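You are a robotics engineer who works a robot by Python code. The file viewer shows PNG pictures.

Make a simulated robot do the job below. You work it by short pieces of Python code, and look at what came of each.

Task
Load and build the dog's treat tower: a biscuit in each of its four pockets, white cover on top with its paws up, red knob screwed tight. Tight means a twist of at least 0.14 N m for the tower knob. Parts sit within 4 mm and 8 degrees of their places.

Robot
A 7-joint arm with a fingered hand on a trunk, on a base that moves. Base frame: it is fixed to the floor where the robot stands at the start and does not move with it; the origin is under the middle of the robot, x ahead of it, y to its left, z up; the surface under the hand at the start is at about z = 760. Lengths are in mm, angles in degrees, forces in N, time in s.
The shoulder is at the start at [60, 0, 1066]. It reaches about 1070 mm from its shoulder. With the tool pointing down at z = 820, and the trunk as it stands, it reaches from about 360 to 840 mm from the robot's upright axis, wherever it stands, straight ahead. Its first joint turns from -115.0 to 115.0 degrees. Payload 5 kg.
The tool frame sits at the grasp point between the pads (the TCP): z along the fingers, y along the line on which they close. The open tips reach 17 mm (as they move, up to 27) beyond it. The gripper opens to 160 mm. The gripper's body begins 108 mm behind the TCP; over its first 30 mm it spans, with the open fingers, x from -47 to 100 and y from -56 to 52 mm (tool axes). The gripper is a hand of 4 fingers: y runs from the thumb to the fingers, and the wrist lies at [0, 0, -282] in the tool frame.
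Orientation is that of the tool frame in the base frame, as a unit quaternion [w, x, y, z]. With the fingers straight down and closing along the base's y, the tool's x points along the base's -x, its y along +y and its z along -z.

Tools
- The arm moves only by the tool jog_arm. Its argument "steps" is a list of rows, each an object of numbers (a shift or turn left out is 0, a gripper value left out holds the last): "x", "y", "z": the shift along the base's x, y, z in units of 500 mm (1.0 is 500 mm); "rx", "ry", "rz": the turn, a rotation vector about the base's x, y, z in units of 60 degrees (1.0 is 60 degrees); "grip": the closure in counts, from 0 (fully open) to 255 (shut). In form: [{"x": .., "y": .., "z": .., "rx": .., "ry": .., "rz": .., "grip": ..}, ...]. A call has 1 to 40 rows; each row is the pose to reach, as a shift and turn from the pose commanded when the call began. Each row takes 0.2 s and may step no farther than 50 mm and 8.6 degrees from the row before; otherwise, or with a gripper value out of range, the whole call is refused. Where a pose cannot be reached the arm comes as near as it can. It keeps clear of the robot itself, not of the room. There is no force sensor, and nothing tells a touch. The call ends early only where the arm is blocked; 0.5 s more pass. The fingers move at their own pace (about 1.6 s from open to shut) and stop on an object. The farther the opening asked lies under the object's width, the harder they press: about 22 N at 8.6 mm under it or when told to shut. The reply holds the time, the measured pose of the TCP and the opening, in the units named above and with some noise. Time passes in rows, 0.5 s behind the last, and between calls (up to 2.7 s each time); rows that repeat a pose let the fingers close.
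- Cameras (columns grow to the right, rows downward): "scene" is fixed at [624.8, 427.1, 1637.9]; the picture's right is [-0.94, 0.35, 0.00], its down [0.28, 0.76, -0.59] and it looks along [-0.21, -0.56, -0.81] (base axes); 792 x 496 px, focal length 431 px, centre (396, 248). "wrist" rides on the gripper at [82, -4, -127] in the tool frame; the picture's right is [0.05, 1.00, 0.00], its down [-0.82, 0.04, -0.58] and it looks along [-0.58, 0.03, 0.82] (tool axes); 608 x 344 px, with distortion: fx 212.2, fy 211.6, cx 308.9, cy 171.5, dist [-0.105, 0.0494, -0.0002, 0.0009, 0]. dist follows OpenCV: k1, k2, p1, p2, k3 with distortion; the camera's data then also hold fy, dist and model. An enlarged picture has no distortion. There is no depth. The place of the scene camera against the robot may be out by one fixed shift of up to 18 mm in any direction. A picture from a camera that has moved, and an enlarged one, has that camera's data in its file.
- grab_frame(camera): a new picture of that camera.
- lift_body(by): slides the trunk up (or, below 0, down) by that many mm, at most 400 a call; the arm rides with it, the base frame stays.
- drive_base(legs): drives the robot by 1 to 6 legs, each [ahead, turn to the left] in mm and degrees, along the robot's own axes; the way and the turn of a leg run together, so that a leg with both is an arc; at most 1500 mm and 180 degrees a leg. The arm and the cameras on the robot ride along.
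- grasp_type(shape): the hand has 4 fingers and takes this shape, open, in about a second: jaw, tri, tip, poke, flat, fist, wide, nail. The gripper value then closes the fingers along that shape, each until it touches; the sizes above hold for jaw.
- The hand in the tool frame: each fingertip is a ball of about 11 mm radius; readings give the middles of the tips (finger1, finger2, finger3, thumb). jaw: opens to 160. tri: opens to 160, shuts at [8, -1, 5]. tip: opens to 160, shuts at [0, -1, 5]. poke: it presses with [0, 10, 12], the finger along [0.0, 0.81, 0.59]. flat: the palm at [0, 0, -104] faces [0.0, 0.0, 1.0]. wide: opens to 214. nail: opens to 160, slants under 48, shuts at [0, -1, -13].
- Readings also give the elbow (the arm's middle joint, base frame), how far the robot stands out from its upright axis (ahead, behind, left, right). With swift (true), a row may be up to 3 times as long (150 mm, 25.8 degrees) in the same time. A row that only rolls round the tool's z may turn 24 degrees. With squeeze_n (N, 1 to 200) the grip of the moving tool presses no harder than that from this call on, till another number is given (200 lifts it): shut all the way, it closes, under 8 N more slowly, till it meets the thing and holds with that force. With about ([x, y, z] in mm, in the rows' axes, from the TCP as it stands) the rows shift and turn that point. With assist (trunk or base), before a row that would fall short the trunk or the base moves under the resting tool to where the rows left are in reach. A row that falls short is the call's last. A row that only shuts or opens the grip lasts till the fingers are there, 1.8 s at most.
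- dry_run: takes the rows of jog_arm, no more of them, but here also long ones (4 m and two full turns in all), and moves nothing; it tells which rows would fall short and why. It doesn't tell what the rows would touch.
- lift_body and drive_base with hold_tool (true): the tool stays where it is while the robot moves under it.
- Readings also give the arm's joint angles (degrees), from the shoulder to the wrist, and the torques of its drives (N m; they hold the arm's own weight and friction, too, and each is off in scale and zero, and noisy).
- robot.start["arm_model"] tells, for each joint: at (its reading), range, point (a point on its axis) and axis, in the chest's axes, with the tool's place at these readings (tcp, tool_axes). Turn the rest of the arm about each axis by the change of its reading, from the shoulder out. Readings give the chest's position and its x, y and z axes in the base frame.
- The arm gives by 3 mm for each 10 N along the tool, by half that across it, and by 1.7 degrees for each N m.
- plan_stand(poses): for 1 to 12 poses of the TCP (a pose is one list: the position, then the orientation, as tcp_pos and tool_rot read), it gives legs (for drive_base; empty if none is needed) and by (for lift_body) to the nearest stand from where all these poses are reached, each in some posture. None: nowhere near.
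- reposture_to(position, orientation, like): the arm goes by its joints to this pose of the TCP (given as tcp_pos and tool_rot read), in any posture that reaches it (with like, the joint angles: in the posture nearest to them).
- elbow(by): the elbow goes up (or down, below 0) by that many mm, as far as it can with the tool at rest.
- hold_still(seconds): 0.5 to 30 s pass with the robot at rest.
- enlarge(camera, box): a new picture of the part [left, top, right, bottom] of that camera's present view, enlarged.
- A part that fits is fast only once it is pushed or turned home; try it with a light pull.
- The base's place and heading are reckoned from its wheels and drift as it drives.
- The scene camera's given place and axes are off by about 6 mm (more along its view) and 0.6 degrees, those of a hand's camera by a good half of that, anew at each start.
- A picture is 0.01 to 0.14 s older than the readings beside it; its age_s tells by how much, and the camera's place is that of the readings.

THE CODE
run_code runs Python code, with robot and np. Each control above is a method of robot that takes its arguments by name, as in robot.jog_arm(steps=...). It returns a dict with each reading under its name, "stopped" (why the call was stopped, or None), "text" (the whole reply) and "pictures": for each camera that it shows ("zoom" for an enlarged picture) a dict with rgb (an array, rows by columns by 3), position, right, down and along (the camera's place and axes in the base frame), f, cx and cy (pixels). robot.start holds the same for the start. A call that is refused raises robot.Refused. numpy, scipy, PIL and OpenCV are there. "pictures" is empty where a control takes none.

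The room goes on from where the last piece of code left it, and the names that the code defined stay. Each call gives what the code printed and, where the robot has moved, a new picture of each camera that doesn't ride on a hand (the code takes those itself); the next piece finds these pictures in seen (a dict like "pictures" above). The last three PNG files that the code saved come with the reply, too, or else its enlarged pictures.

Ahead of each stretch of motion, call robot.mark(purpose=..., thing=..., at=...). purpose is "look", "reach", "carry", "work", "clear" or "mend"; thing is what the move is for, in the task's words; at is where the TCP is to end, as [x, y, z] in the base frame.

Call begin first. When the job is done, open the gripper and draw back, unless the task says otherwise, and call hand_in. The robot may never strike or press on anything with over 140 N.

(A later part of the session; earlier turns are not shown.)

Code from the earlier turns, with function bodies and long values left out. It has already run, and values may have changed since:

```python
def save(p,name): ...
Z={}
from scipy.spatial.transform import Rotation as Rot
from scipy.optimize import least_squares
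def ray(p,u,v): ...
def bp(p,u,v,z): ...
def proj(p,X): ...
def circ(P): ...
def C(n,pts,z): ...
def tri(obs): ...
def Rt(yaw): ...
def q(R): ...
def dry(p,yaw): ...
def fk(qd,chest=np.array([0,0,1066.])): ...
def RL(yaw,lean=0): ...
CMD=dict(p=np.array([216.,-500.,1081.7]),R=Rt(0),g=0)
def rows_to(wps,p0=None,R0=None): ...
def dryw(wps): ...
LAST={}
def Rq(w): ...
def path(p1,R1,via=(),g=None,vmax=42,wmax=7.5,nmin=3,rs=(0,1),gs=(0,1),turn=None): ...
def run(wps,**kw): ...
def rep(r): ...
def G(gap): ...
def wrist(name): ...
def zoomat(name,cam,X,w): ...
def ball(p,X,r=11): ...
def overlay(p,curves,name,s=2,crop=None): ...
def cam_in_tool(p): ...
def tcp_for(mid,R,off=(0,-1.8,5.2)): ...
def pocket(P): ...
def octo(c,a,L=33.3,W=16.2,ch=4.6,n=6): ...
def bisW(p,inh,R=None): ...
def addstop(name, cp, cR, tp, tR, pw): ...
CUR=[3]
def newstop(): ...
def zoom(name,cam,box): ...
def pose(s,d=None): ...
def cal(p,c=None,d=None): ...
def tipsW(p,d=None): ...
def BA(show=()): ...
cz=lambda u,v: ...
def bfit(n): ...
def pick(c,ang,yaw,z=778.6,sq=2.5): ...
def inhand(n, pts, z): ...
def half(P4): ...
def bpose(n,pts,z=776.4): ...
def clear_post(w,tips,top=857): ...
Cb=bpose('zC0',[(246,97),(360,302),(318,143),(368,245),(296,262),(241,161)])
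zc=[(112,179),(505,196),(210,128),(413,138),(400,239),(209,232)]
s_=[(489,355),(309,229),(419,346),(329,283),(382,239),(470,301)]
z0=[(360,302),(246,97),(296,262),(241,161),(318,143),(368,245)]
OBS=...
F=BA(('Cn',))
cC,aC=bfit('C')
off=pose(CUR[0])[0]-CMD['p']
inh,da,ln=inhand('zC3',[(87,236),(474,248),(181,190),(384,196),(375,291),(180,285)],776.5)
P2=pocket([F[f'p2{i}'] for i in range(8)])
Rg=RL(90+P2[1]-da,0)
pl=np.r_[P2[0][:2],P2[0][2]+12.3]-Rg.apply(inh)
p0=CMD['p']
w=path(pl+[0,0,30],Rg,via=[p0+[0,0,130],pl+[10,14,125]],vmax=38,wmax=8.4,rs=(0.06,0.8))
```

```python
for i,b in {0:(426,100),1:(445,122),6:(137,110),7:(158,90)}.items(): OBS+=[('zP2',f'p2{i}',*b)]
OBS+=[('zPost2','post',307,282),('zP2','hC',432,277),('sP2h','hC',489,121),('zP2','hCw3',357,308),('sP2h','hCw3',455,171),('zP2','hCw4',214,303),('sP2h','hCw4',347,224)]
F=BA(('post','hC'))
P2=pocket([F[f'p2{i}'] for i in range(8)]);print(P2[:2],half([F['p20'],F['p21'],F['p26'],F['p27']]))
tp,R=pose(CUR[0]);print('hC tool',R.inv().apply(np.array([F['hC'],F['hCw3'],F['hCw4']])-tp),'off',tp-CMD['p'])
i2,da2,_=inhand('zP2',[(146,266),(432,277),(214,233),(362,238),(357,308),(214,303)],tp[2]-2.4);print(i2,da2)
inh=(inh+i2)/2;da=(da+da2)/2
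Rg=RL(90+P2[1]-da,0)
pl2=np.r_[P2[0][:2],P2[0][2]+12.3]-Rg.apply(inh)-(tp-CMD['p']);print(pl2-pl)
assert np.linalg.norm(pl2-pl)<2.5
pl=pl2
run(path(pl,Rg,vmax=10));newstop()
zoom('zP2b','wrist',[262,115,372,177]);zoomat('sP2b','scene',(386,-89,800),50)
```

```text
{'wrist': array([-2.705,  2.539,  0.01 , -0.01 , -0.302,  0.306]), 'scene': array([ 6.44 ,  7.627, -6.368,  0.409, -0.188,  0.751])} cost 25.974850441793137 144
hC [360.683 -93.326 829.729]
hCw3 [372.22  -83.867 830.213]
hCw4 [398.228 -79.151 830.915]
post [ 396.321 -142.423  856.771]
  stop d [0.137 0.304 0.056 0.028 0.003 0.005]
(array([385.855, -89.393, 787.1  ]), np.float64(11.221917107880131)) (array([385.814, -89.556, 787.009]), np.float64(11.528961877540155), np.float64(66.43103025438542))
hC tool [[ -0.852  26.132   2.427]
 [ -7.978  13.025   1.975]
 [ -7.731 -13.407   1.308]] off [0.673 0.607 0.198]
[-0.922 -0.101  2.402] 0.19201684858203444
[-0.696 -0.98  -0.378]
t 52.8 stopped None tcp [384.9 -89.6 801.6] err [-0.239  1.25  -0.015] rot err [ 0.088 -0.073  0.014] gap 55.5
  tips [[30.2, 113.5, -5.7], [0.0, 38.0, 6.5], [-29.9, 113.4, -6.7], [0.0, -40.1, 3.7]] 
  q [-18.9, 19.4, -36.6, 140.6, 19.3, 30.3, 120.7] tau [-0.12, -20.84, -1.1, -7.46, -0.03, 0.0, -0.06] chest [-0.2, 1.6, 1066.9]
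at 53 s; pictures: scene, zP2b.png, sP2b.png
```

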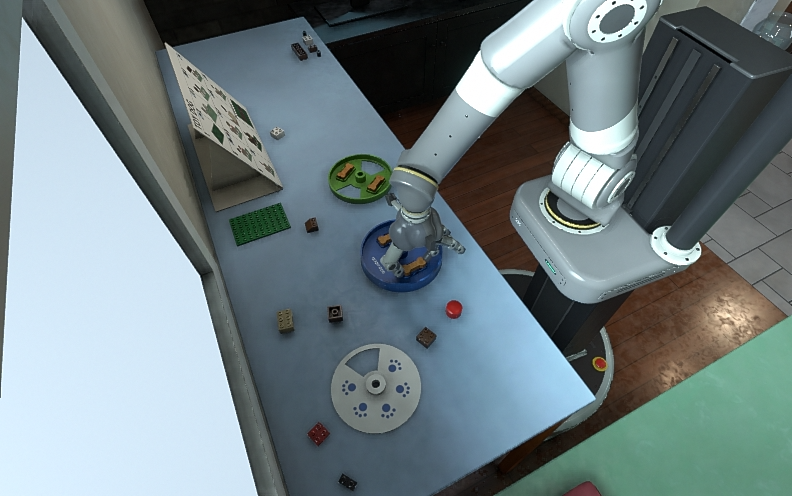

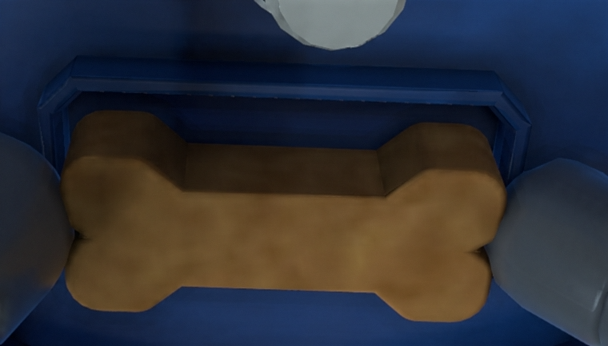

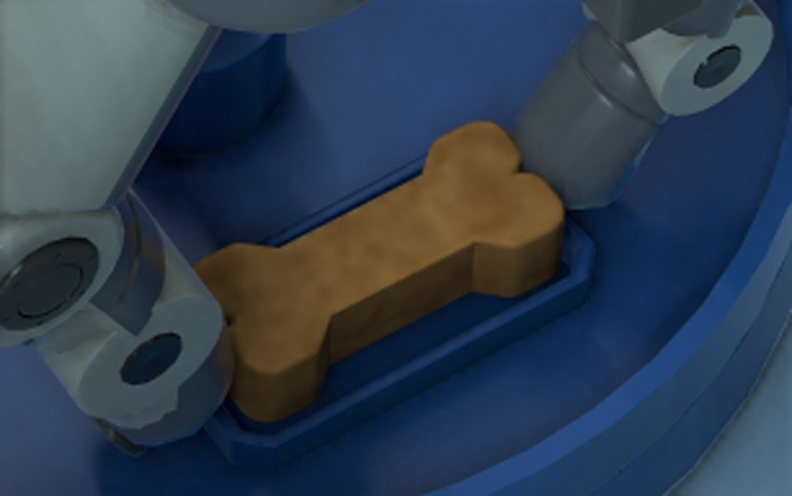

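```python
robot.mark(purpose='clear',thing='biscuit',at=[float(v) for v in pl+[0,0,80]])
run([(pl,Rg,G(68))])
zoom('zP2c','wrist',[205,105,415,224])
zoom('sCov','scene',[350,362,402,404])
overlay(Z['zCov0'],[],'o.png',s=4,crop=(170,70,450,290))
```

```text
t 54.3 stopped None tcp [384.8 -89.6 801.9] err [-0.339  1.25   0.285] rot err [ 0.161  0.015 -0.147] gap 66.7
  tips [[29.7, 123.8, -13.7], [0.6, 44.6, 6.2], [-29.7, 122.2, -11.5], [0.0, -46.1, 3.2]] 
  q [-18.9, 19.3, -36.7, 140.6, 19.3, 30.3, 120.7] tau [0.21, -19.99, -1.34, -7.57, 0.02, -0.04, -0.03] chest [-0.2, 1.5, 1066.9]
at 54 s; pictures: scene, zP2c.png, sCov.png, o.png
```

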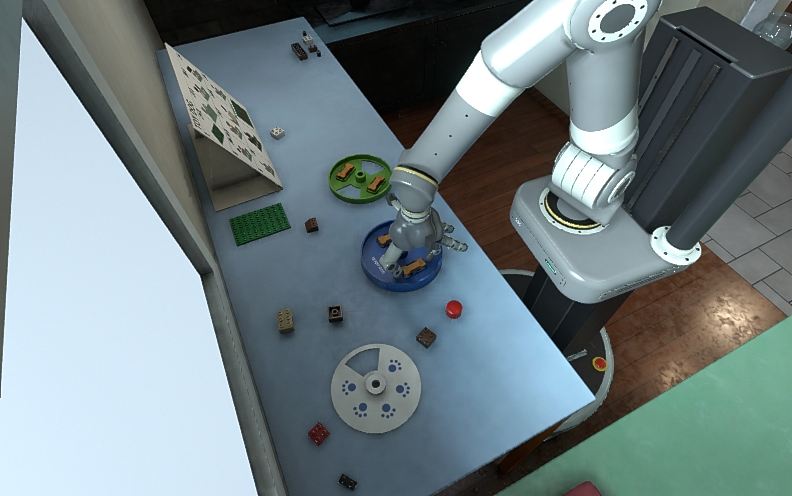

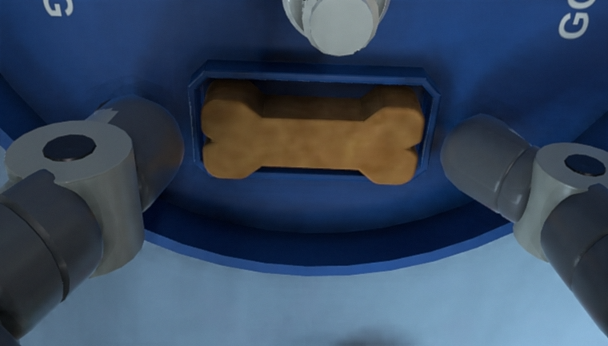

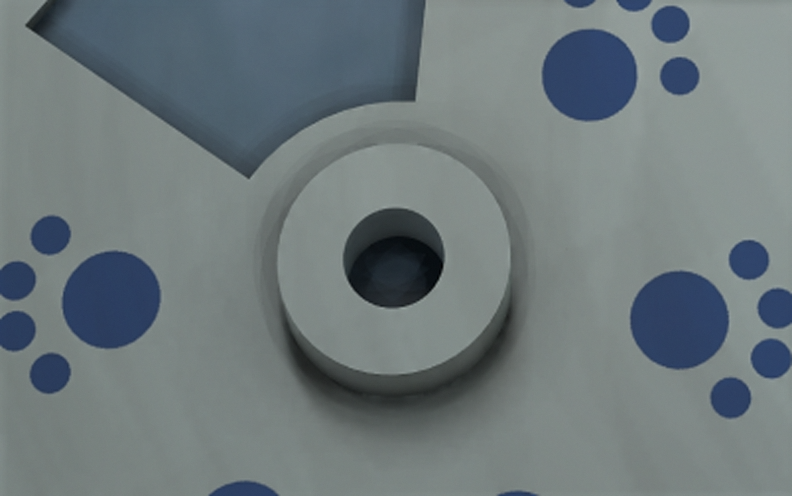

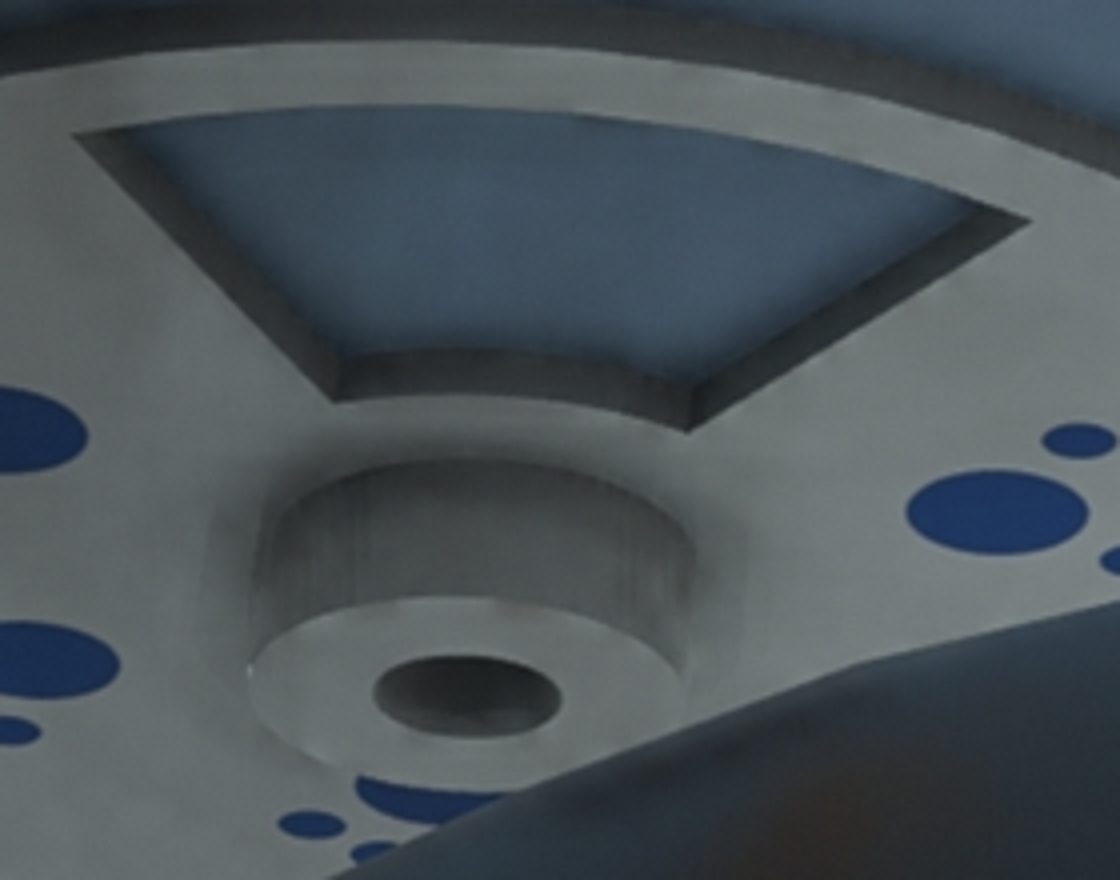

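```python
cc=lambda u,v:(170+u/4,70+v/4)
OBS+=[('sCov','chub',394,258),('zCov0','chub',*cc(467,696)),('sCov','cw1',249,179),('zCov0','cw1',*cc(333,403)),('sCov','cw2',416,101),('zCov0','cw2',*cc(689,434)),('sCov','cw3',26,25),('zCov0','cw3',*cc(71,133)),
('cover','cw4',408,62),('zCov0','cw4',*cc(1033,221)),('sCov','cp1',589.5,75),('zCov0','cp1',*cc(997,512))]
F=BA(('c','ghub','wa','wb','post'))
Sg=cal(Z['green'])
for z in (782,785,788): print('rim',z,circ([bp(Sg,u,v,z) for u,v in [(168,250),(385,92),(597,236),(383,393)]]))
print('bot',circ([bp(Sg,u,v,762.5) for u,v in [(383,425),(250,392),(520,385),(190,325),(585,310)]]))
Sc=cal(Z['sCov']);print(circ([bp(Sc,u,v,F['chub'][2]) for u,v in [(277,259),(394,143),(511,259),(393,374)]]),circ([bp(Sc,u,v,F['chub'][2]) for u,v in [(343.5,258),(394,208),(445,258),(393,307.5)]]))
Sg=cal(Z['sG1']);print(circ([bp(Sg,u,v,F['ghub'][2]) for u,v in [(524,314),(608,253),(694,312),(610,372)]]),circ([bp(Sg,u,v,F['ghub'][2]) for u,v in [(560,313),(608,278),(657,311),(609,346)]]))
Sp=cal(Z['zPost']);P0=F['post']
for u,v,rr in [(301,32,15.7),(301,65,8),(301,217,8)]:
    o,d=ray(Sp,u,v);f=lambda t:np.linalg.norm((o+d*t)[:2]-P0[:2])-rr
    ts=np.arange(50,300,0.05);t=ts[np.argmax(np.array([f(t) for t in ts])<0)];print(o+d*t)
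print(np.linalg.norm(bp(Sp,256,242,845)-bp(Sp,345,240,845)),np.linalg.norm(bp(Sp,271,290,855)-bp(Sp,330,290,855)))
```

```text
{'wrist': array([-2.696,  2.556,  0.015, -0.005, -0.304,  0.31 ]), 'scene': array([ 6.475,  7.549, -6.383,  0.405, -0.189,  0.751])} cost 26.128482281506336 150
chub [561.523 139.941 778.748]
cp1 [517.598 117.557 767.47 ]
cw1 [579.769 113.587 767.056]
cw2 [547.827 110.867 767.124]
cw3 [608.148  72.624 766.915]
cw4 [526.742  65.788 766.988]
ghub [ 405.454 -439.222  788.384]
post [ 396.312 -142.423  856.776]
wa [ 437.01  -433.262  766.533]
wb [ 416.284 -408.53   766.529]
  stop d [-0.  0.  0. -0.  0. -0.]
rim 782 (array([ 405.296, -438.964]), np.float64(92.10810250654156), np.float64(0.1095593992077255))
rim 785 (array([ 406.055, -435.891]), np.float64(91.78550647480799), np.float64(0.10917568239733555))
rim 788 (array([ 406.815, -432.817]), np.float64(91.46291044307384), np.float64(0.10879196558785509))
bot (array([ 405.469, -435.646]), np.float64(88.66768715653991), np.float64(0.2000316966092015))
(array([561.459, 139.724]), np.float64(19.965647992901946), np.float64(0.028272043719088202)) (array([561.453, 139.826]), np.float64(8.630280687238939), np.float64(0.04286951841215192))
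(array([ 405.38 , -438.977]), np.float64(15.067130264866163), np.float64(0.033441938497233537)) (array([ 405.455, -439.06 ]), np.float64(8.601433322888685), np.float64(0.02716693218757804))
[ 400.063 -157.658  801.525]
[ 398.153 -150.192  802.814]
[ 398.213 -150.165  845.086]
15.877350945163489 10.046031819446961
at 54 s; pictures: none, as the robot has not moved
```

```python
RT=RL(130.3,0);hub=np.array([405.45,-439.1,788.4])
pT=np.r_[hub[:2],786]-RT.apply([8,0,0])
w=path(pT+[0,0,70],RT,via=[pl+[0,0,125],pl+[5,-120,125],pT+[0,20,130]],rs=(0.3,0.95),g=G(90),gs=(0.3,1))
print(len(w),clear_post([(CMD['p'],CMD['R'],0)]+w,LAST['fingertips']),dryw(w));print(np.array([a for a,_,_ in w]).round())
```

```text
16 40.63651701164869 every row is in reach
fingertips at the last pose, as now bent (base frame): [[325.0, -536.0, 870.0], [367.0, -462.0, 850.0], [288.0, -489.0, 868.0], [436.0, -403.0, 852.0]]
[[ 385.  -91.  806.]
 [ 385.  -91.  819.]
 [ 385.  -93.  840.]
 [ 385.  -97.  870.]
 [ 386. -112.  905.]
 [ 387. -145.  926.]
 [ 389. -187.  926.]
 [ 391. -228.  925.]
 [ 393. -269.  923.]
 [ 395. -310.  921.]
 [ 397. -351.  917.]
 [ 399. -388.  905.]
 [ 400. -412.  888.]
 [ 400. -426.  872.]
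 [ 400. -432.  860.]
 [ 400. -433.  856.]]
at 54 s; pictures: scene
```

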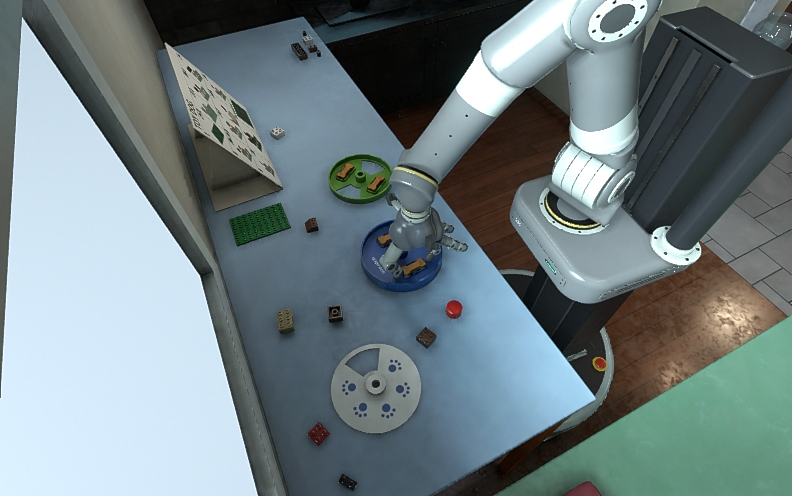

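```python
w=path(pT+[0,0,75],RT,via=[pl+[0,0,105],pl+[5,-120,105],pT+[0,30,115]],rs=(0.3,0.95))
print(clear_post([(CMD['p'],CMD['R'],0)]+w,LAST['fingertips']))
robot.mark(purpose='reach',thing='green tray',at=[float(v) for v in pT])
run(w)
r=robot.grasp_type(shape='tri');LAST.update(r);CMD['g']=0;rep(r)
w=path(pT+[0,0,38],RT,g=G(50),nmin=6,gs=(0,0.7))
run(w+[w[-1]]);newstop()
zoom('zT','wrist',[215,85,415,198]);zoomat('sT','scene',(405,-439,805),90);wrist('wT');Z['wT'].update(cam='wrist',stop=CUR[0])
```

```text
36.3375095557441
t 57.8 stopped None tcp [ 401.  -433.3  860.4] err [ 0.724 -0.301 -0.6  ] rot err [-0.16   0.2    0.054] gap 66.9
  tips [[30.4, 122.8, -12.8], [0.6, 44.6, 6.2], [-29.3, 125.1, -15.6], [0.0, -46.1, 3.2]] 
  q [23.0, 36.4, -37.6, 101.3, 11.1, 60.4, 50.9] tau [-0.4, -35.63, -4.16, -12.1, -0.04, -0.11, 0.03] chest [-0.2, 1.4, 1066.9]
t 58.7 stopped None tcp [ 401.  -433.2  860.5] err [ 0.724 -0.201 -0.5  ] rot err [-0.104  0.048 -0.098] gap 159.6
  tips [[30.0, 88.4, 9.7], [0.1, 89.2, 7.4], [-29.3, 125.1, -15.6], [-0.4, -89.9, 4.5]] 
  q [23.0, 36.4, -37.6, 101.4, 11.1, 60.3, 51.0] tau [-0.34, -34.99, -3.74, -12.24, -0.03, 0.02, -0.01] chest [-0.2, 1.4, 1066.9]
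t 60.6 stopped None tcp [ 400.5 -433.2  824.1] err [ 0.224 -0.201  0.1  ] rot err [-0.104  0.048 -0.098] gap 63.4
  tips [[29.6, 37.8, 7.0], [0.5, 37.0, 6.3], [-29.3, 125.1, -15.6], [0.2, -49.6, 3.7]] 
  q [24.5, 39.8, -35.6, 102.1, 15.1, 55.9, 50.3] tau [-0.46, -36.78, -4.64, -11.44, -0.13, -0.11, 0.03] chest [-0.3, 1.4, 1066.9]
at 61 s; pictures: scene, zT.png, sT.png, wT.png
```

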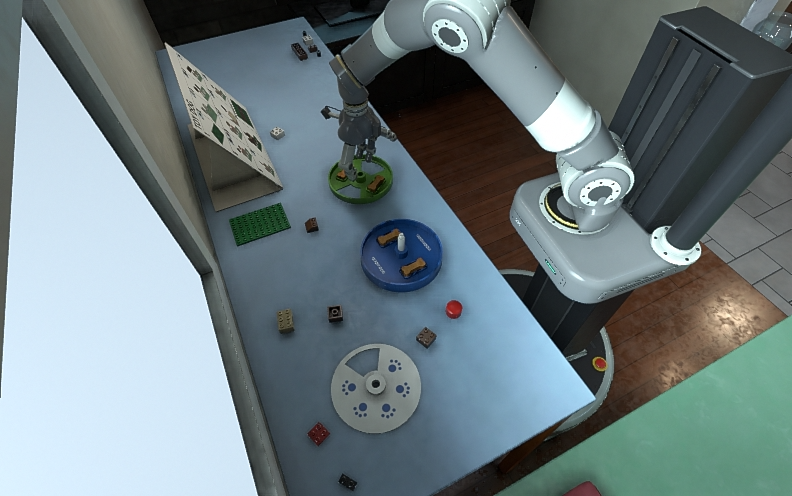

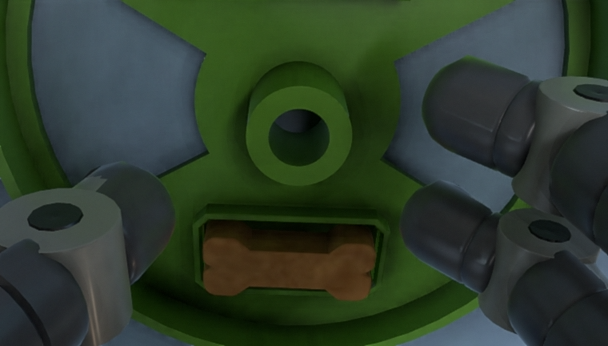

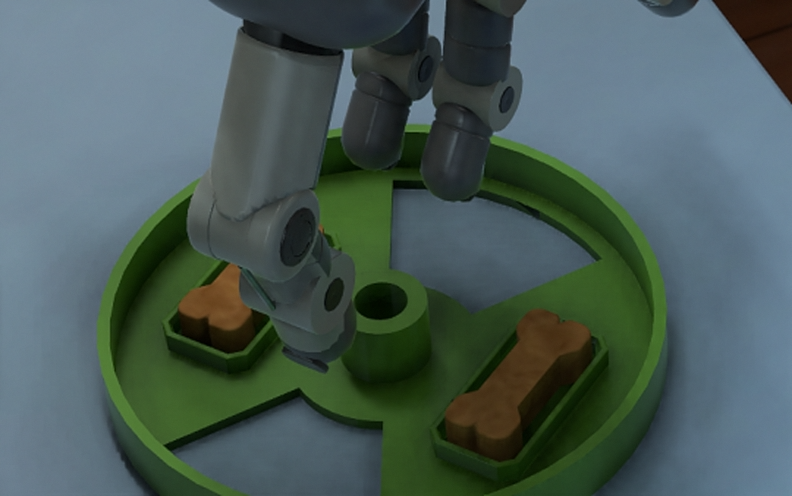

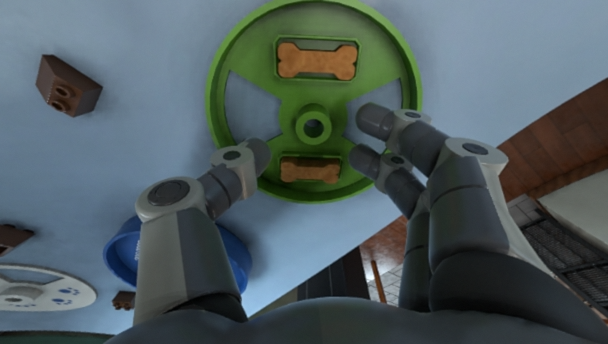

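```python
OBS+=[('zT','ghub',299,137),('sT','ghub',380,300)]
F=BA(('ghub',));off=pose(CUR[0])[0]-CMD['p'];print(off)
pT=np.r_[F['ghub'][:2],785.6]-RT.apply([9.5,0,0])-np.r_[off[:2],0]
run(path(pT,RT,vmax=14));newstop()
zoom('zT2','wrist',[235,85,395,190]);zoomat('sT2','scene',(405,-439,790),70)
```

```text
{'wrist': array([-2.678,  2.59 ,  0.055, -0.001, -0.311,  0.3  ]), 'scene': array([ 6.622,  7.521, -6.25 ,  0.403, -0.198,  0.754])} cost 26.469687539270826 154
ghub [ 405.537 -439.293  788.344]
  stop d [-0.16   0.061  0.068  0.002  0.005 -0.001]
[ 0.505 -0.082  0.266]
t 62.1 stopped None tcp [ 399.3 -433.3  786.6] err [ 0.413 -1.335  1.   ] rot err [-0.056  0.152 -0.098] gap 50.3
  tips [[29.9, 34.9, 6.6], [-0.6, 35.6, 5.3], [-29.3, 125.1, -15.6], [0.3, -37.7, 3.7]] 
  q [26.1, 43.1, -33.6, 102.7, 19.0, 51.5, 49.6] tau [-0.05, -37.81, -3.8, -10.78, -0.08, -0.07, -0.02] chest [-0.3, 1.4, 1066.9]
at 62 s; pictures: scene, zT2.png, sT2.png
```

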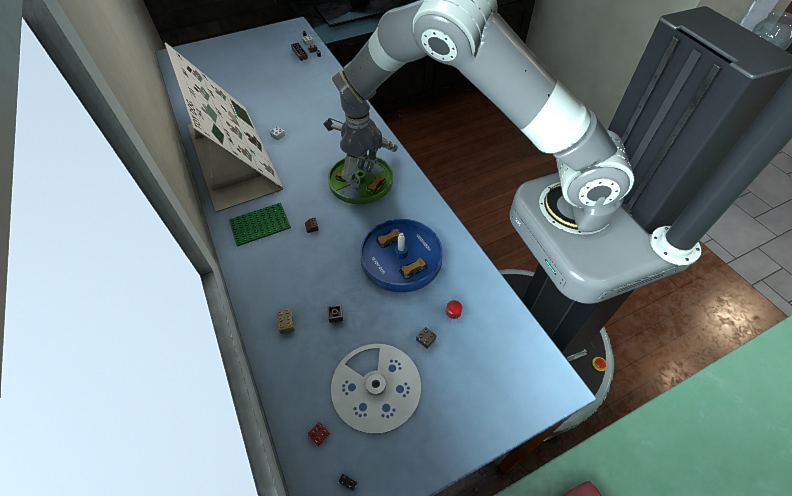

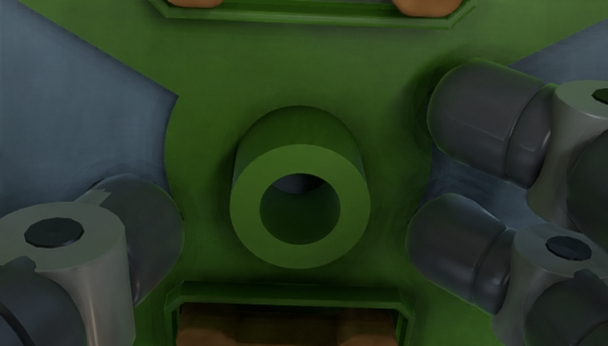

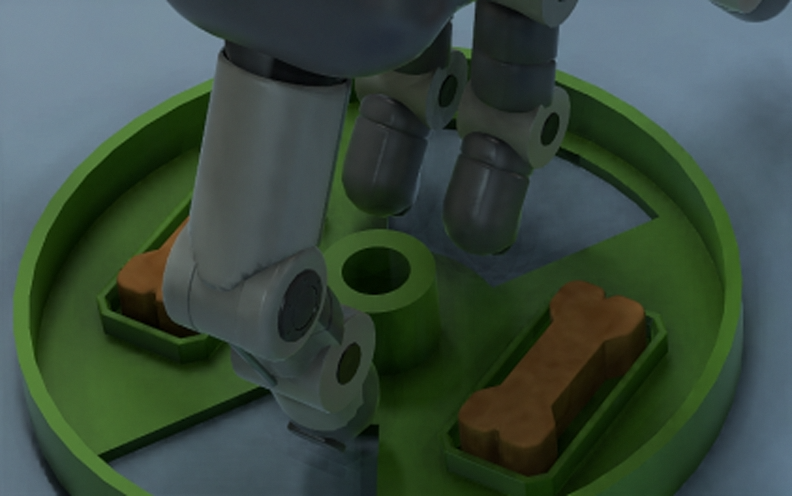

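```python
run([(pT,RT,255),(pT,RT,255),(pT,RT,255)],squeeze_n=5)
zoom('zT3','wrist',[235,85,395,190]);zoomat('sT3','scene',(395,-445,790),100)
```

```text
t 64.2 stopped None tcp [ 399.1 -432.1  784.9] err [ 0.213 -0.135 -0.7  ] rot err [-0.104  0.048 -0.098] gap 18.0
  tips [[30.2, 12.4, 5.5], [0.0, 21.2, 5.8], [-30.2, 123.8, -12.5], [-0.1, -24.5, 4.1]] 
  q [26.0, 43.1, -33.5, 102.7, 19.1, 51.4, 49.7] tau [0.21, -36.78, -4.07, -10.46, 0.05, -0.1, 0.0] chest [-0.2, 1.4, 1066.9]
at 64 s; pictures: scene, zT3.png, sT3.png
```

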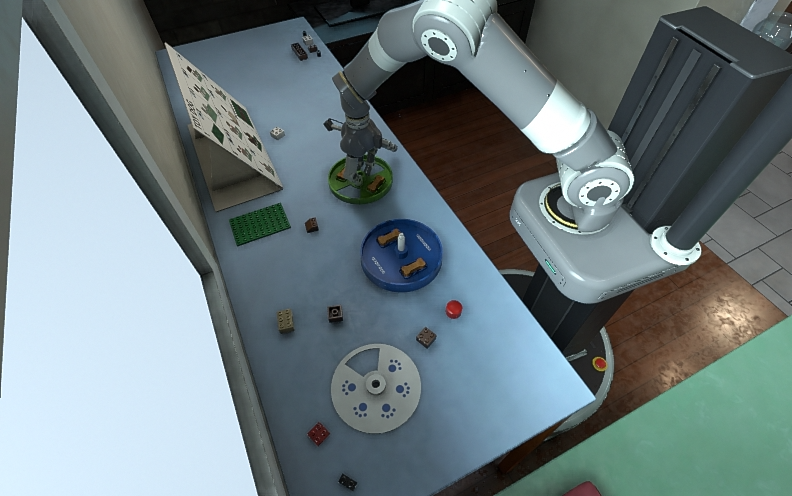

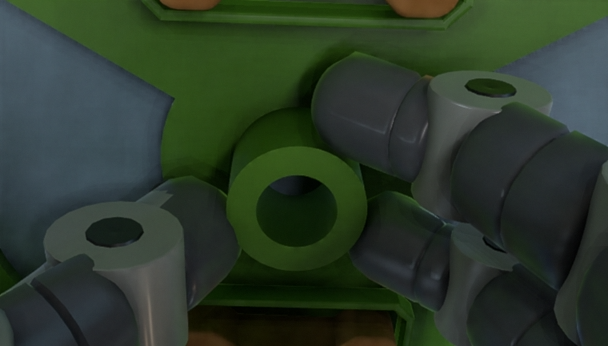

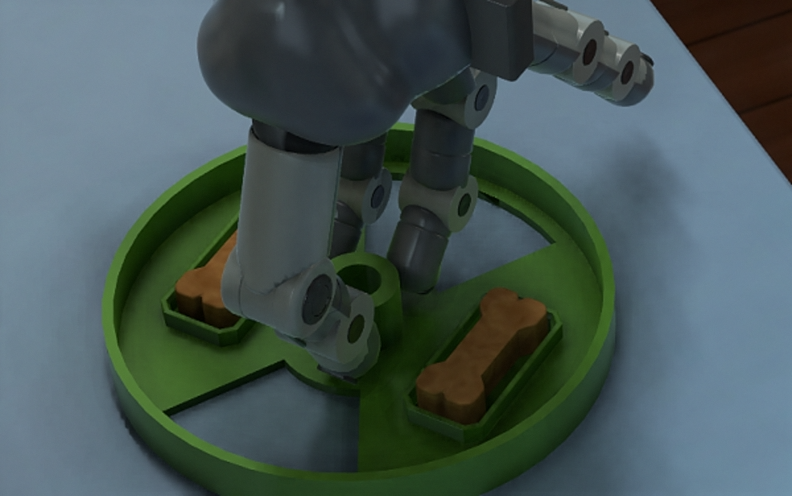

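```python
p=cal(Z['zT3']);tp,R=pose(p['stop'])
hb=bp(p,296.5,211,F['ghub'][2]);inT=R.inv().apply(hb-tp);print(inT)
RP=RL(101.3,0)
hov=np.r_[F['post'][:2],857+8+25.4]-RP.apply(inT)
robot.mark(purpose='carry',thing='green tray',at=[float(v) for v in hov-[0,0,63]])
w=path(hov,RP,via=[pT+[0,0,60],pT+[0,20,128],hov+[0,-110,22],hov+[0,0,24]],vmax=24,rs=(0.2,0.9))
print(len(w),dryw(w+[(hov-[0,0,65],RP)]));print(np.array([a+b.apply(inT)-[0,0,25.4] for a,b,_ in w]).round())
```

```text
[ 9.792 -0.963 -2.037]
25 every row is in reach
fingertips at the last pose, as now bent (base frame): [[388.0, -165.0, 817.0], [373.0, -137.0, 817.0], [267.0, -128.0, 836.0], [418.0, -128.0, 819.0]]
[[ 406. -439.  764.]
 [ 406. -439.  768.]
 [ 406. -439.  776.]
 [ 406. -438.  787.]
 [ 406. -438.  801.]
 [ 406. -436.  818.]
 [ 406. -433.  838.]
 [ 406. -428.  860.]
 [ 405. -412.  876.]
 [ 404. -391.  884.]
 [ 403. -368.  888.]
 [ 402. -345.  889.]
 [ 401. -322.  888.]
 [ 400. -299.  888.]
 [ 399. -276.  888.]
 [ 398. -253.  888.]
 [ 397. -230.  888.]
 [ 397. -207.  888.]
 [ 397. -187.  888.]
 [ 396. -170.  887.]
 [ 396. -157.  883.]
 [ 396. -148.  877.]
 [ 396. -143.  871.]
 [ 396. -142.  867.]
 [ 396. -142.  865.]]
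at 64 s; pictures: scene
```

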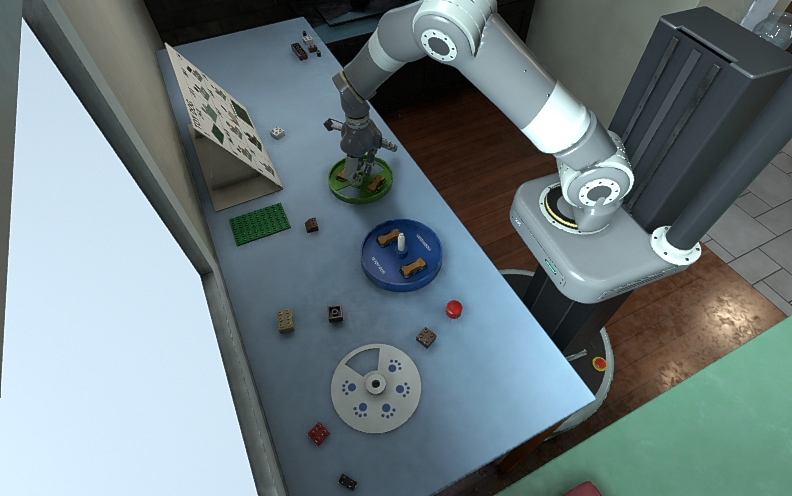

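```python
run(w[:3]);newstop()
zoom('zT4','wrist',[235,85,395,190]);zoomat('sT4','scene',(395,-445,800),100);wrist('wT4');Z['wT4'].update(cam='wrist',stop=CUR[0])
```

```text
t 65.3 stopped None tcp [ 399.2 -432.3  799.4] err [ 0.313 -0.477 -0.133] rot err [-0.056  0.152 -0.098] gap 17.1
  tips [[30.2, 12.4, 5.5], [0.5, 22.0, 6.6], [-29.6, 107.9, -1.5], [0.0, -24.0, 4.2]] 
  q [25.4, 41.9, -34.4, 102.6, 17.7, 53.0, 49.9] tau [0.19, -37.15, -4.52, -11.84, -0.08, 0.0, 0.0] chest [-0.1, 1.3, 1066.9]
at 65 s; pictures: scene, zT4.png, sT4.png, wT4.png
```

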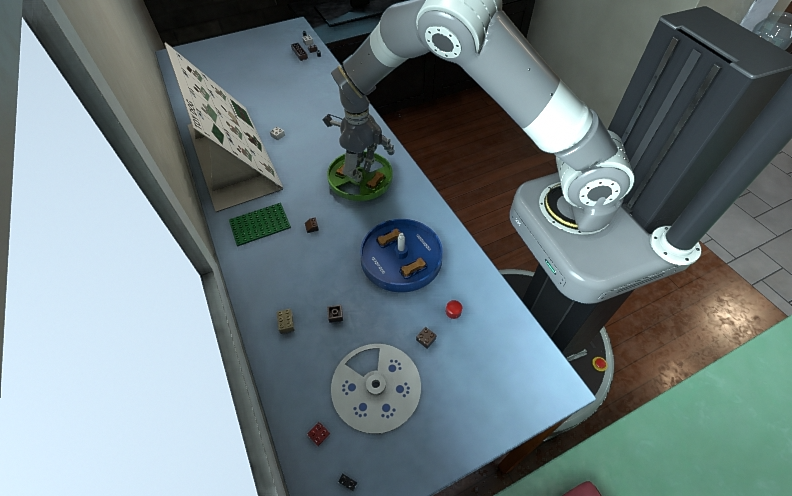

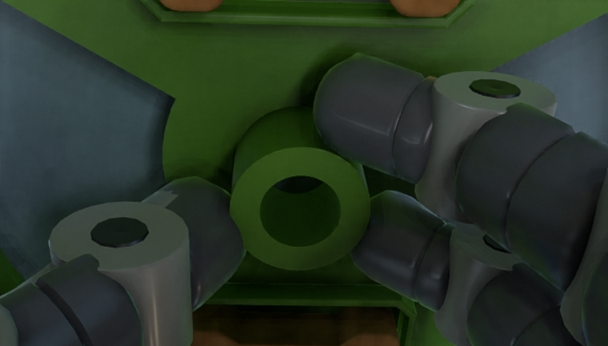

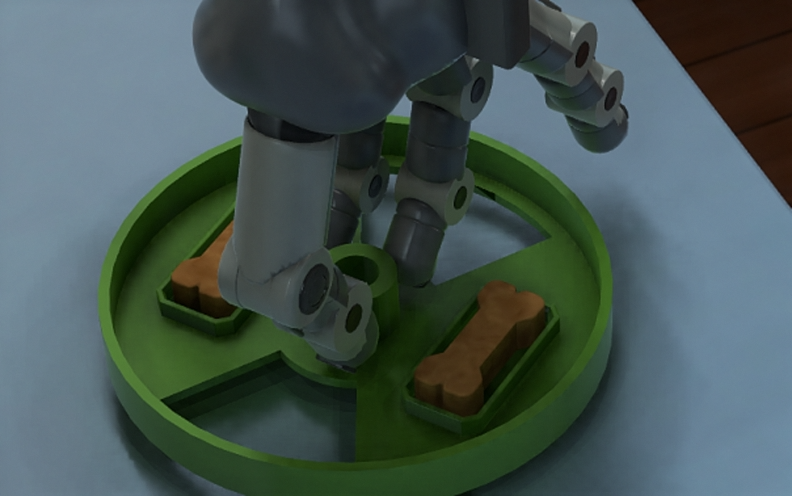

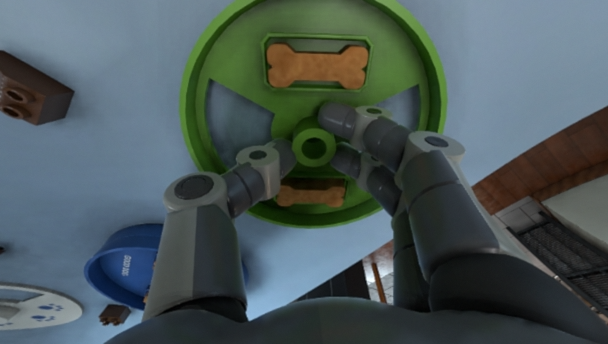

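```python
hov=hov-RP.apply([0,0.9,0])
w=path(hov,RP,via=[CMD['p']+[0,0,50],pT+[0,20,128],hov+[0,-110,22],hov+[0,0,24]],vmax=26,rs=(0.18,0.9))
run(w);newstop()
zoom('zT5','wrist',[235,85,395,190]);zoomat('sT5','scene',(396,-142,875),125);wrist('wT5');Z['wT5'].update(cam='wrist',stop=CUR[0])
```

```text
t 70.0 stopped None tcp [ 392.8 -132.8  889.1] err [-1.546  0.016  0.737] rot err [ 0.145  0.177 -0.104] gap 18.3
  tips [[30.2, 12.4, 5.5], [-0.2, 21.5, 6.2], [-30.2, 100.8, 1.0], [0.2, -22.8, 4.0]] 
  q [-25.3, 8.6, -49.4, 134.3, -2.3, 47.4, 124.9] tau [0.29, -15.71, -0.59, -11.87, 0.05, -0.09, -0.04] chest [-0.2, 1.5, 1067.1]
at 70 s; pictures: scene, zT5.png, sT5.png, wT5.png
```

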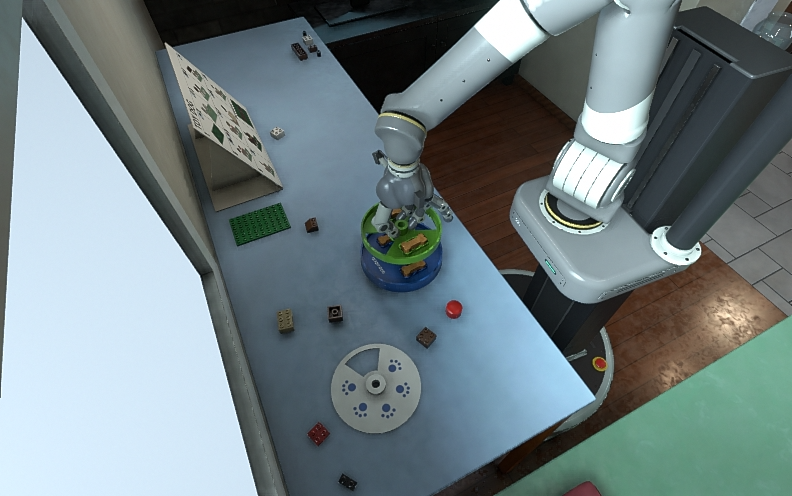

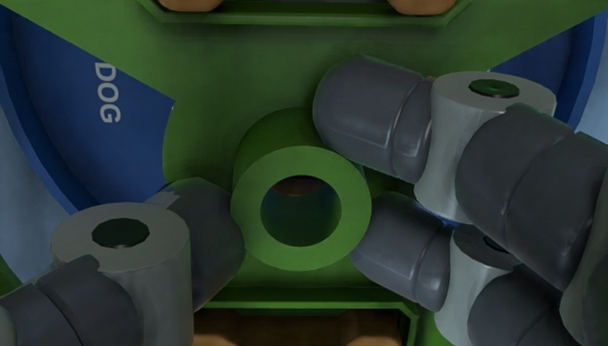

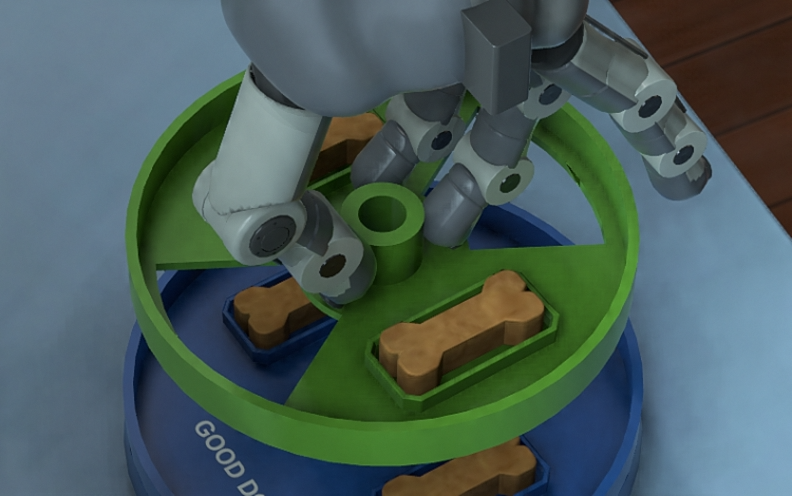

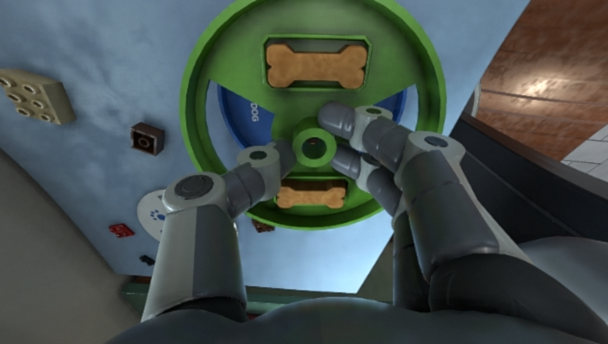

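```python
zoom('zT6','wrist',[195,20,435,156]);zoom('zT7','wrist',[265,120,365,215]);zoom('sT6','scene',[368,214,438,258])
```

```text
at 70 s; pictures: zT6.png, zT7.png, sT6.png
```

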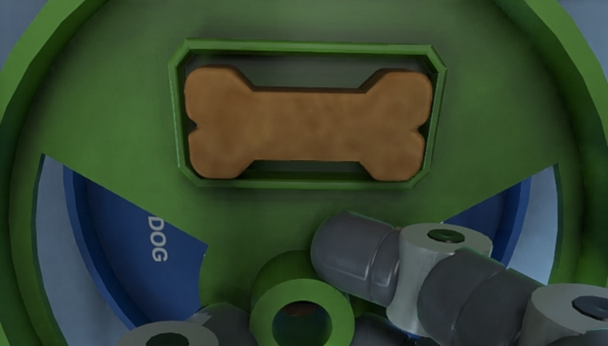

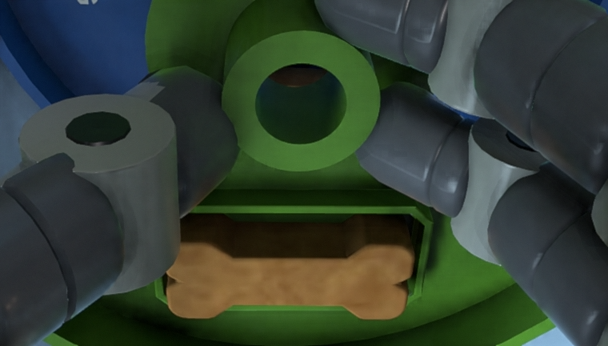

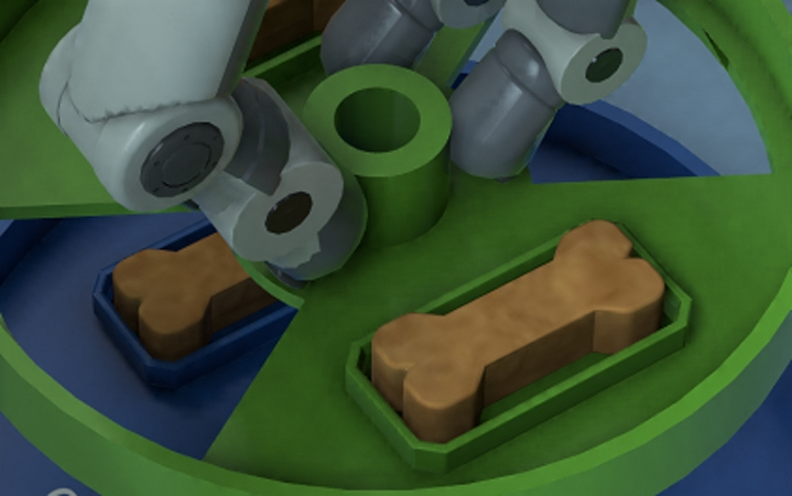

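```python
a0=np.radians(220.3);U=np.array([np.cos(a0),np.sin(a0),0]);V=np.array([-U[1],U[0],0]);Bm=np.array([U,V,[0,0,1]])
toT=lambda X:Bm@(X-F['ghub'])
for n in ('wa','wb','wc','g10','g11','g12','g13','g14','g15','g16','g17'): print(n,toT(F[n]))
Sg=cal(Z['green']);print([toT(bp(Sg,u,v,766.5)) for u,v in [(390,134),(546,196),(218,333)]])
K=[(28.7,16.2),(33.3,11.7),(33.3,-11.7),(28.7,-16.2),(-28.7,-16.2),(-33.3,-11.7),(-33.3,11.7),(-28.7,16.2)]
TM={f'g1{i}':(x,50.8+y,-15.3) for i,(x,y) in enumerate(K)};TM.update({f'g2{i}':(x,-50.8+y,-15.3) for i,(x,y) in enumerate(K)})
TM.update(hub=(0,0,0),wa=(-27.8,16,-21.9),wb=(-27.8,-16,-21.9),wc=(27.8,-16,-21.9),oa=(-71.4,41.2,-21.9),od=(71.4,41.2,-21.9),oc=(71.4,-41.2,-21.9))
def fitbody(M,obs,p0,R0):
    P={n:cal(Z[n]) for n in {o[0] for o in obs}}
    def res(x):
        R=Rot.from_rotvec(np.radians(x[3:]))*R0;out=[]
        for n,k,u,v in obs:
            o,d=ray(P[n],u,v);e=p0+x[:3]+R.apply(M[k])-o;e=e-d*(e@d);out+=[e@P[n]['right'],e@P[n]['down']]
        return np.array(out)
    s=least_squares(res,np.zeros(6),loss='soft_l1',f_scale=0.5)
    print('rms',np.sqrt(np.mean(s.fun**2)),'max',np.abs(s.fun).max(),obs[np.abs(s.fun).argmax()//2])
    return p0+s.x[:3],Rot.from_rotvec(np.radians(s.x[3:]))*R0
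ow=[('zT6',k,*b) for k,b in dict(g10=(433,45),g11=(448,68),g14=(196,187),g15=(180,169),g16=(168,63),g17=(186,39),oa=(43,153),od=(557,162),wa=(207,244),hub=(302,324)).items()]
ow+=[('zT7',k,*b) for k,b in dict(hub=(301,104),g20=(415,207),g21=(432,226),g22=(421,300),g25=(156,293)).items()]
os_=[('sT6',k,*b) for k,b in dict(hub=(377,120.5),g22=(691,300),g23=(686,325),g24=(447,452),g25=(410,447),g26=(345,370),g27=(350,345),wb=(304,301),wc=(533,183),oc=(772,174)).items()]
tp,R=pose(CUR[0]);print('off',tp-CMD['p'])
for ob in (ow,os_,ow+os_):
    hp,hR=fitbody(TM,ob,np.r_[F['post'][:2],890.],Rot.from_euler('z',191.3,degrees=True))
    print(hp,'up',hR.apply([0,0,1]),'tilt',np.degrees(np.arccos(hR.apply([0,0,1])[2])),'yaw',hR.as_euler('zyx',degrees=True)[0],'bottom',hp+hR.apply([0,0,-25.4]),'post',F['post'])
```

```text
wa [-27.914  15.789 -21.858]
wb [-28.1   -16.476 -21.868]
wc [ 28.065 -15.853 -21.634]
g10 [ 28.836  67.092 -15.204]
g11 [ 33.125  62.628 -14.995]
g12 [ 33.249  39.593 -15.306]
g13 [ 28.494  34.498 -15.306]
g14 [-28.963  34.412 -14.869]
g15 [-33.215  38.573 -14.925]
g16 [-33.55   62.16  -15.064]
g17 [-28.969  66.984 -15.103]
[array([ 70.547,  40.773, -21.844]), array([ 68.717, -41.286, -21.844]), array([-70.314,  39.979, -21.844])]
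off [-0.673 -0.11   0.769]
rms 0.3952112868260885 max 0.8959862957915223 ('zT6', 'hub', 302, 324)
[ 395.853 -142.41   890.988] up [-0.007 -0.025  1.   ] tilt 1.512364689436476 yaw -167.44914508248976 bottom [ 396.038 -141.765  865.597] post [ 396.326 -142.406  856.784]
rms 0.32548483765473574 max 0.9781594244562023 ('sT6', 'oc', 772, 174)
[ 396.463 -142.886  891.333] up [-0.021 -0.015  1.   ] tilt 1.4692525275043469 yaw -167.26330134989288 bottom [ 396.994 -142.51   865.941] post [ 396.326 -142.406  856.784]
rms 0.4802195554183932 max 1.7858149774988181 ('sT6', 'oc', 772, 174)
[ 396.112 -142.629  891.426] up [-0.011 -0.021  1.   ] tilt 1.384204568521191 yaw -167.6714630221111 bottom [ 396.402 -142.089  866.034] post [ 396.326 -142.406  856.784]
at 70 s; pictures: none, as the robot has not moved
```

```python
def aligned(hp,hR,zmid_drop,target_xy,ztop):
    # commanded tool pose that puts the body's axis upright over target_xy with its top at ztop
    up=hR.apply([0,0,1]);dR=Rot.from_rotvec(np.cross(up,[0,0,1]))
    return np.r_[target_xy,ztop]+dR.apply(CMD['p']-hp),dR*CMD['R']
pa,Ra=aligned(hp,hR,0,F['post'][:2],837+25.4);print(pa,CMD['p'])
w=[(pa+[0,0,z],Ra,255) for z in (25,20,15,10,6,3,0)]
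run(w);newstop()
zoom('zT8','wrist',[235,85,395,190]);zoom('sT8','scene',[368,221,438,265])
```

```text
[ 394.525 -132.66   859.149] [ 394.346 -132.816  888.363]
t 71.7 stopped None tcp [ 395.9 -132.7  859. ] err [ 1.375 -0.04  -0.149] rot err [ 0.083  0.127 -0.106] gap 18.4
  tips [[30.2, 12.4, 5.5], [-0.2, 21.5, 6.2], [-30.2, 100.8, 1.0], [0.2, -22.8, 4.0]] 
  q [-23.2, 13.8, -46.7, 135.4, 4.0, 41.9, 123.2] tau [0.03, -18.28, -1.39, -11.36, -0.01, -0.1, -0.04] chest [-0.1, 1.5, 1067.1]
at 72 s; pictures: scene, zT8.png, sT8.png
```

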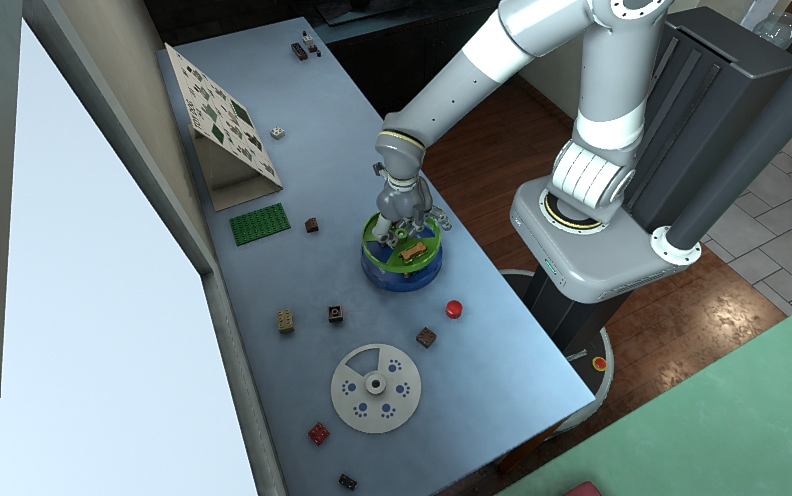

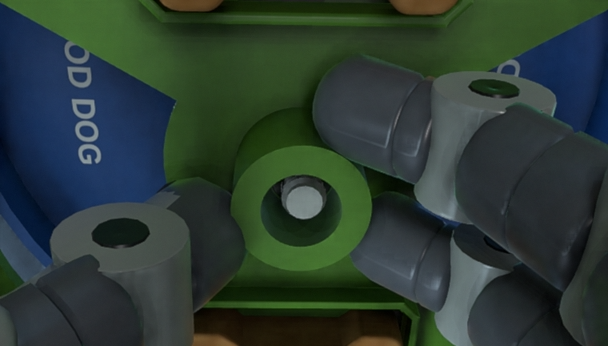

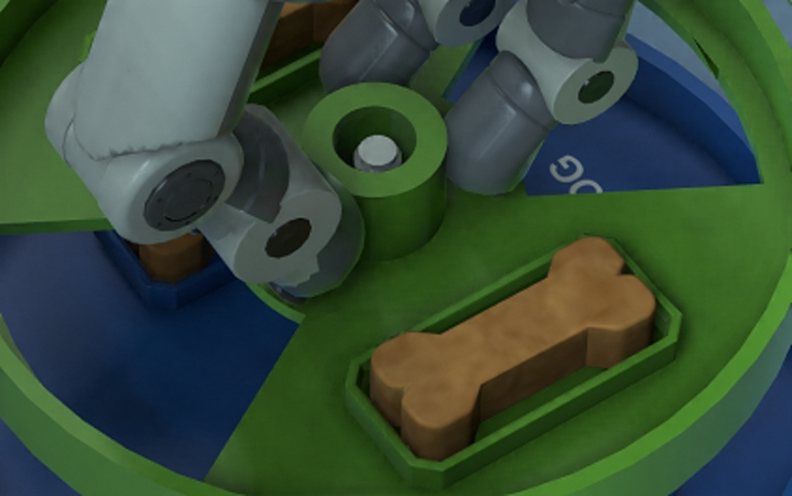

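```python
pb=pa+[-0.5,0,-35.5]
run([(pb+[0,0,z],Ra,255) for z in (31,25,19,13,8,4,1.5,0)]);newstop()
zoom('zT9','wrist',[235,85,395,190]);zoom('sT9','scene',[348,205,456,298])
```

```text
t 73.5 stopped None tcp [ 394.  -132.4  825. ] err [-0.025  0.26   1.351] rot err [ 0.025 -0.124 -0.176] gap 18.3
  tips [[30.2, 12.4, 5.5], [-0.2, 21.5, 6.2], [-30.8, 100.4, 1.7], [0.1, -23.5, 4.0]] 
  q [-18.5, 19.0, -42.1, 136.4, 12.8, 36.3, 118.3] tau [-0.3, -18.83, -1.29, -8.91, 0.1, -0.12, -0.11] chest [0.2, -0.1, 1066.4]
at 74 s; pictures: scene, zT9.png, sT9.png
```

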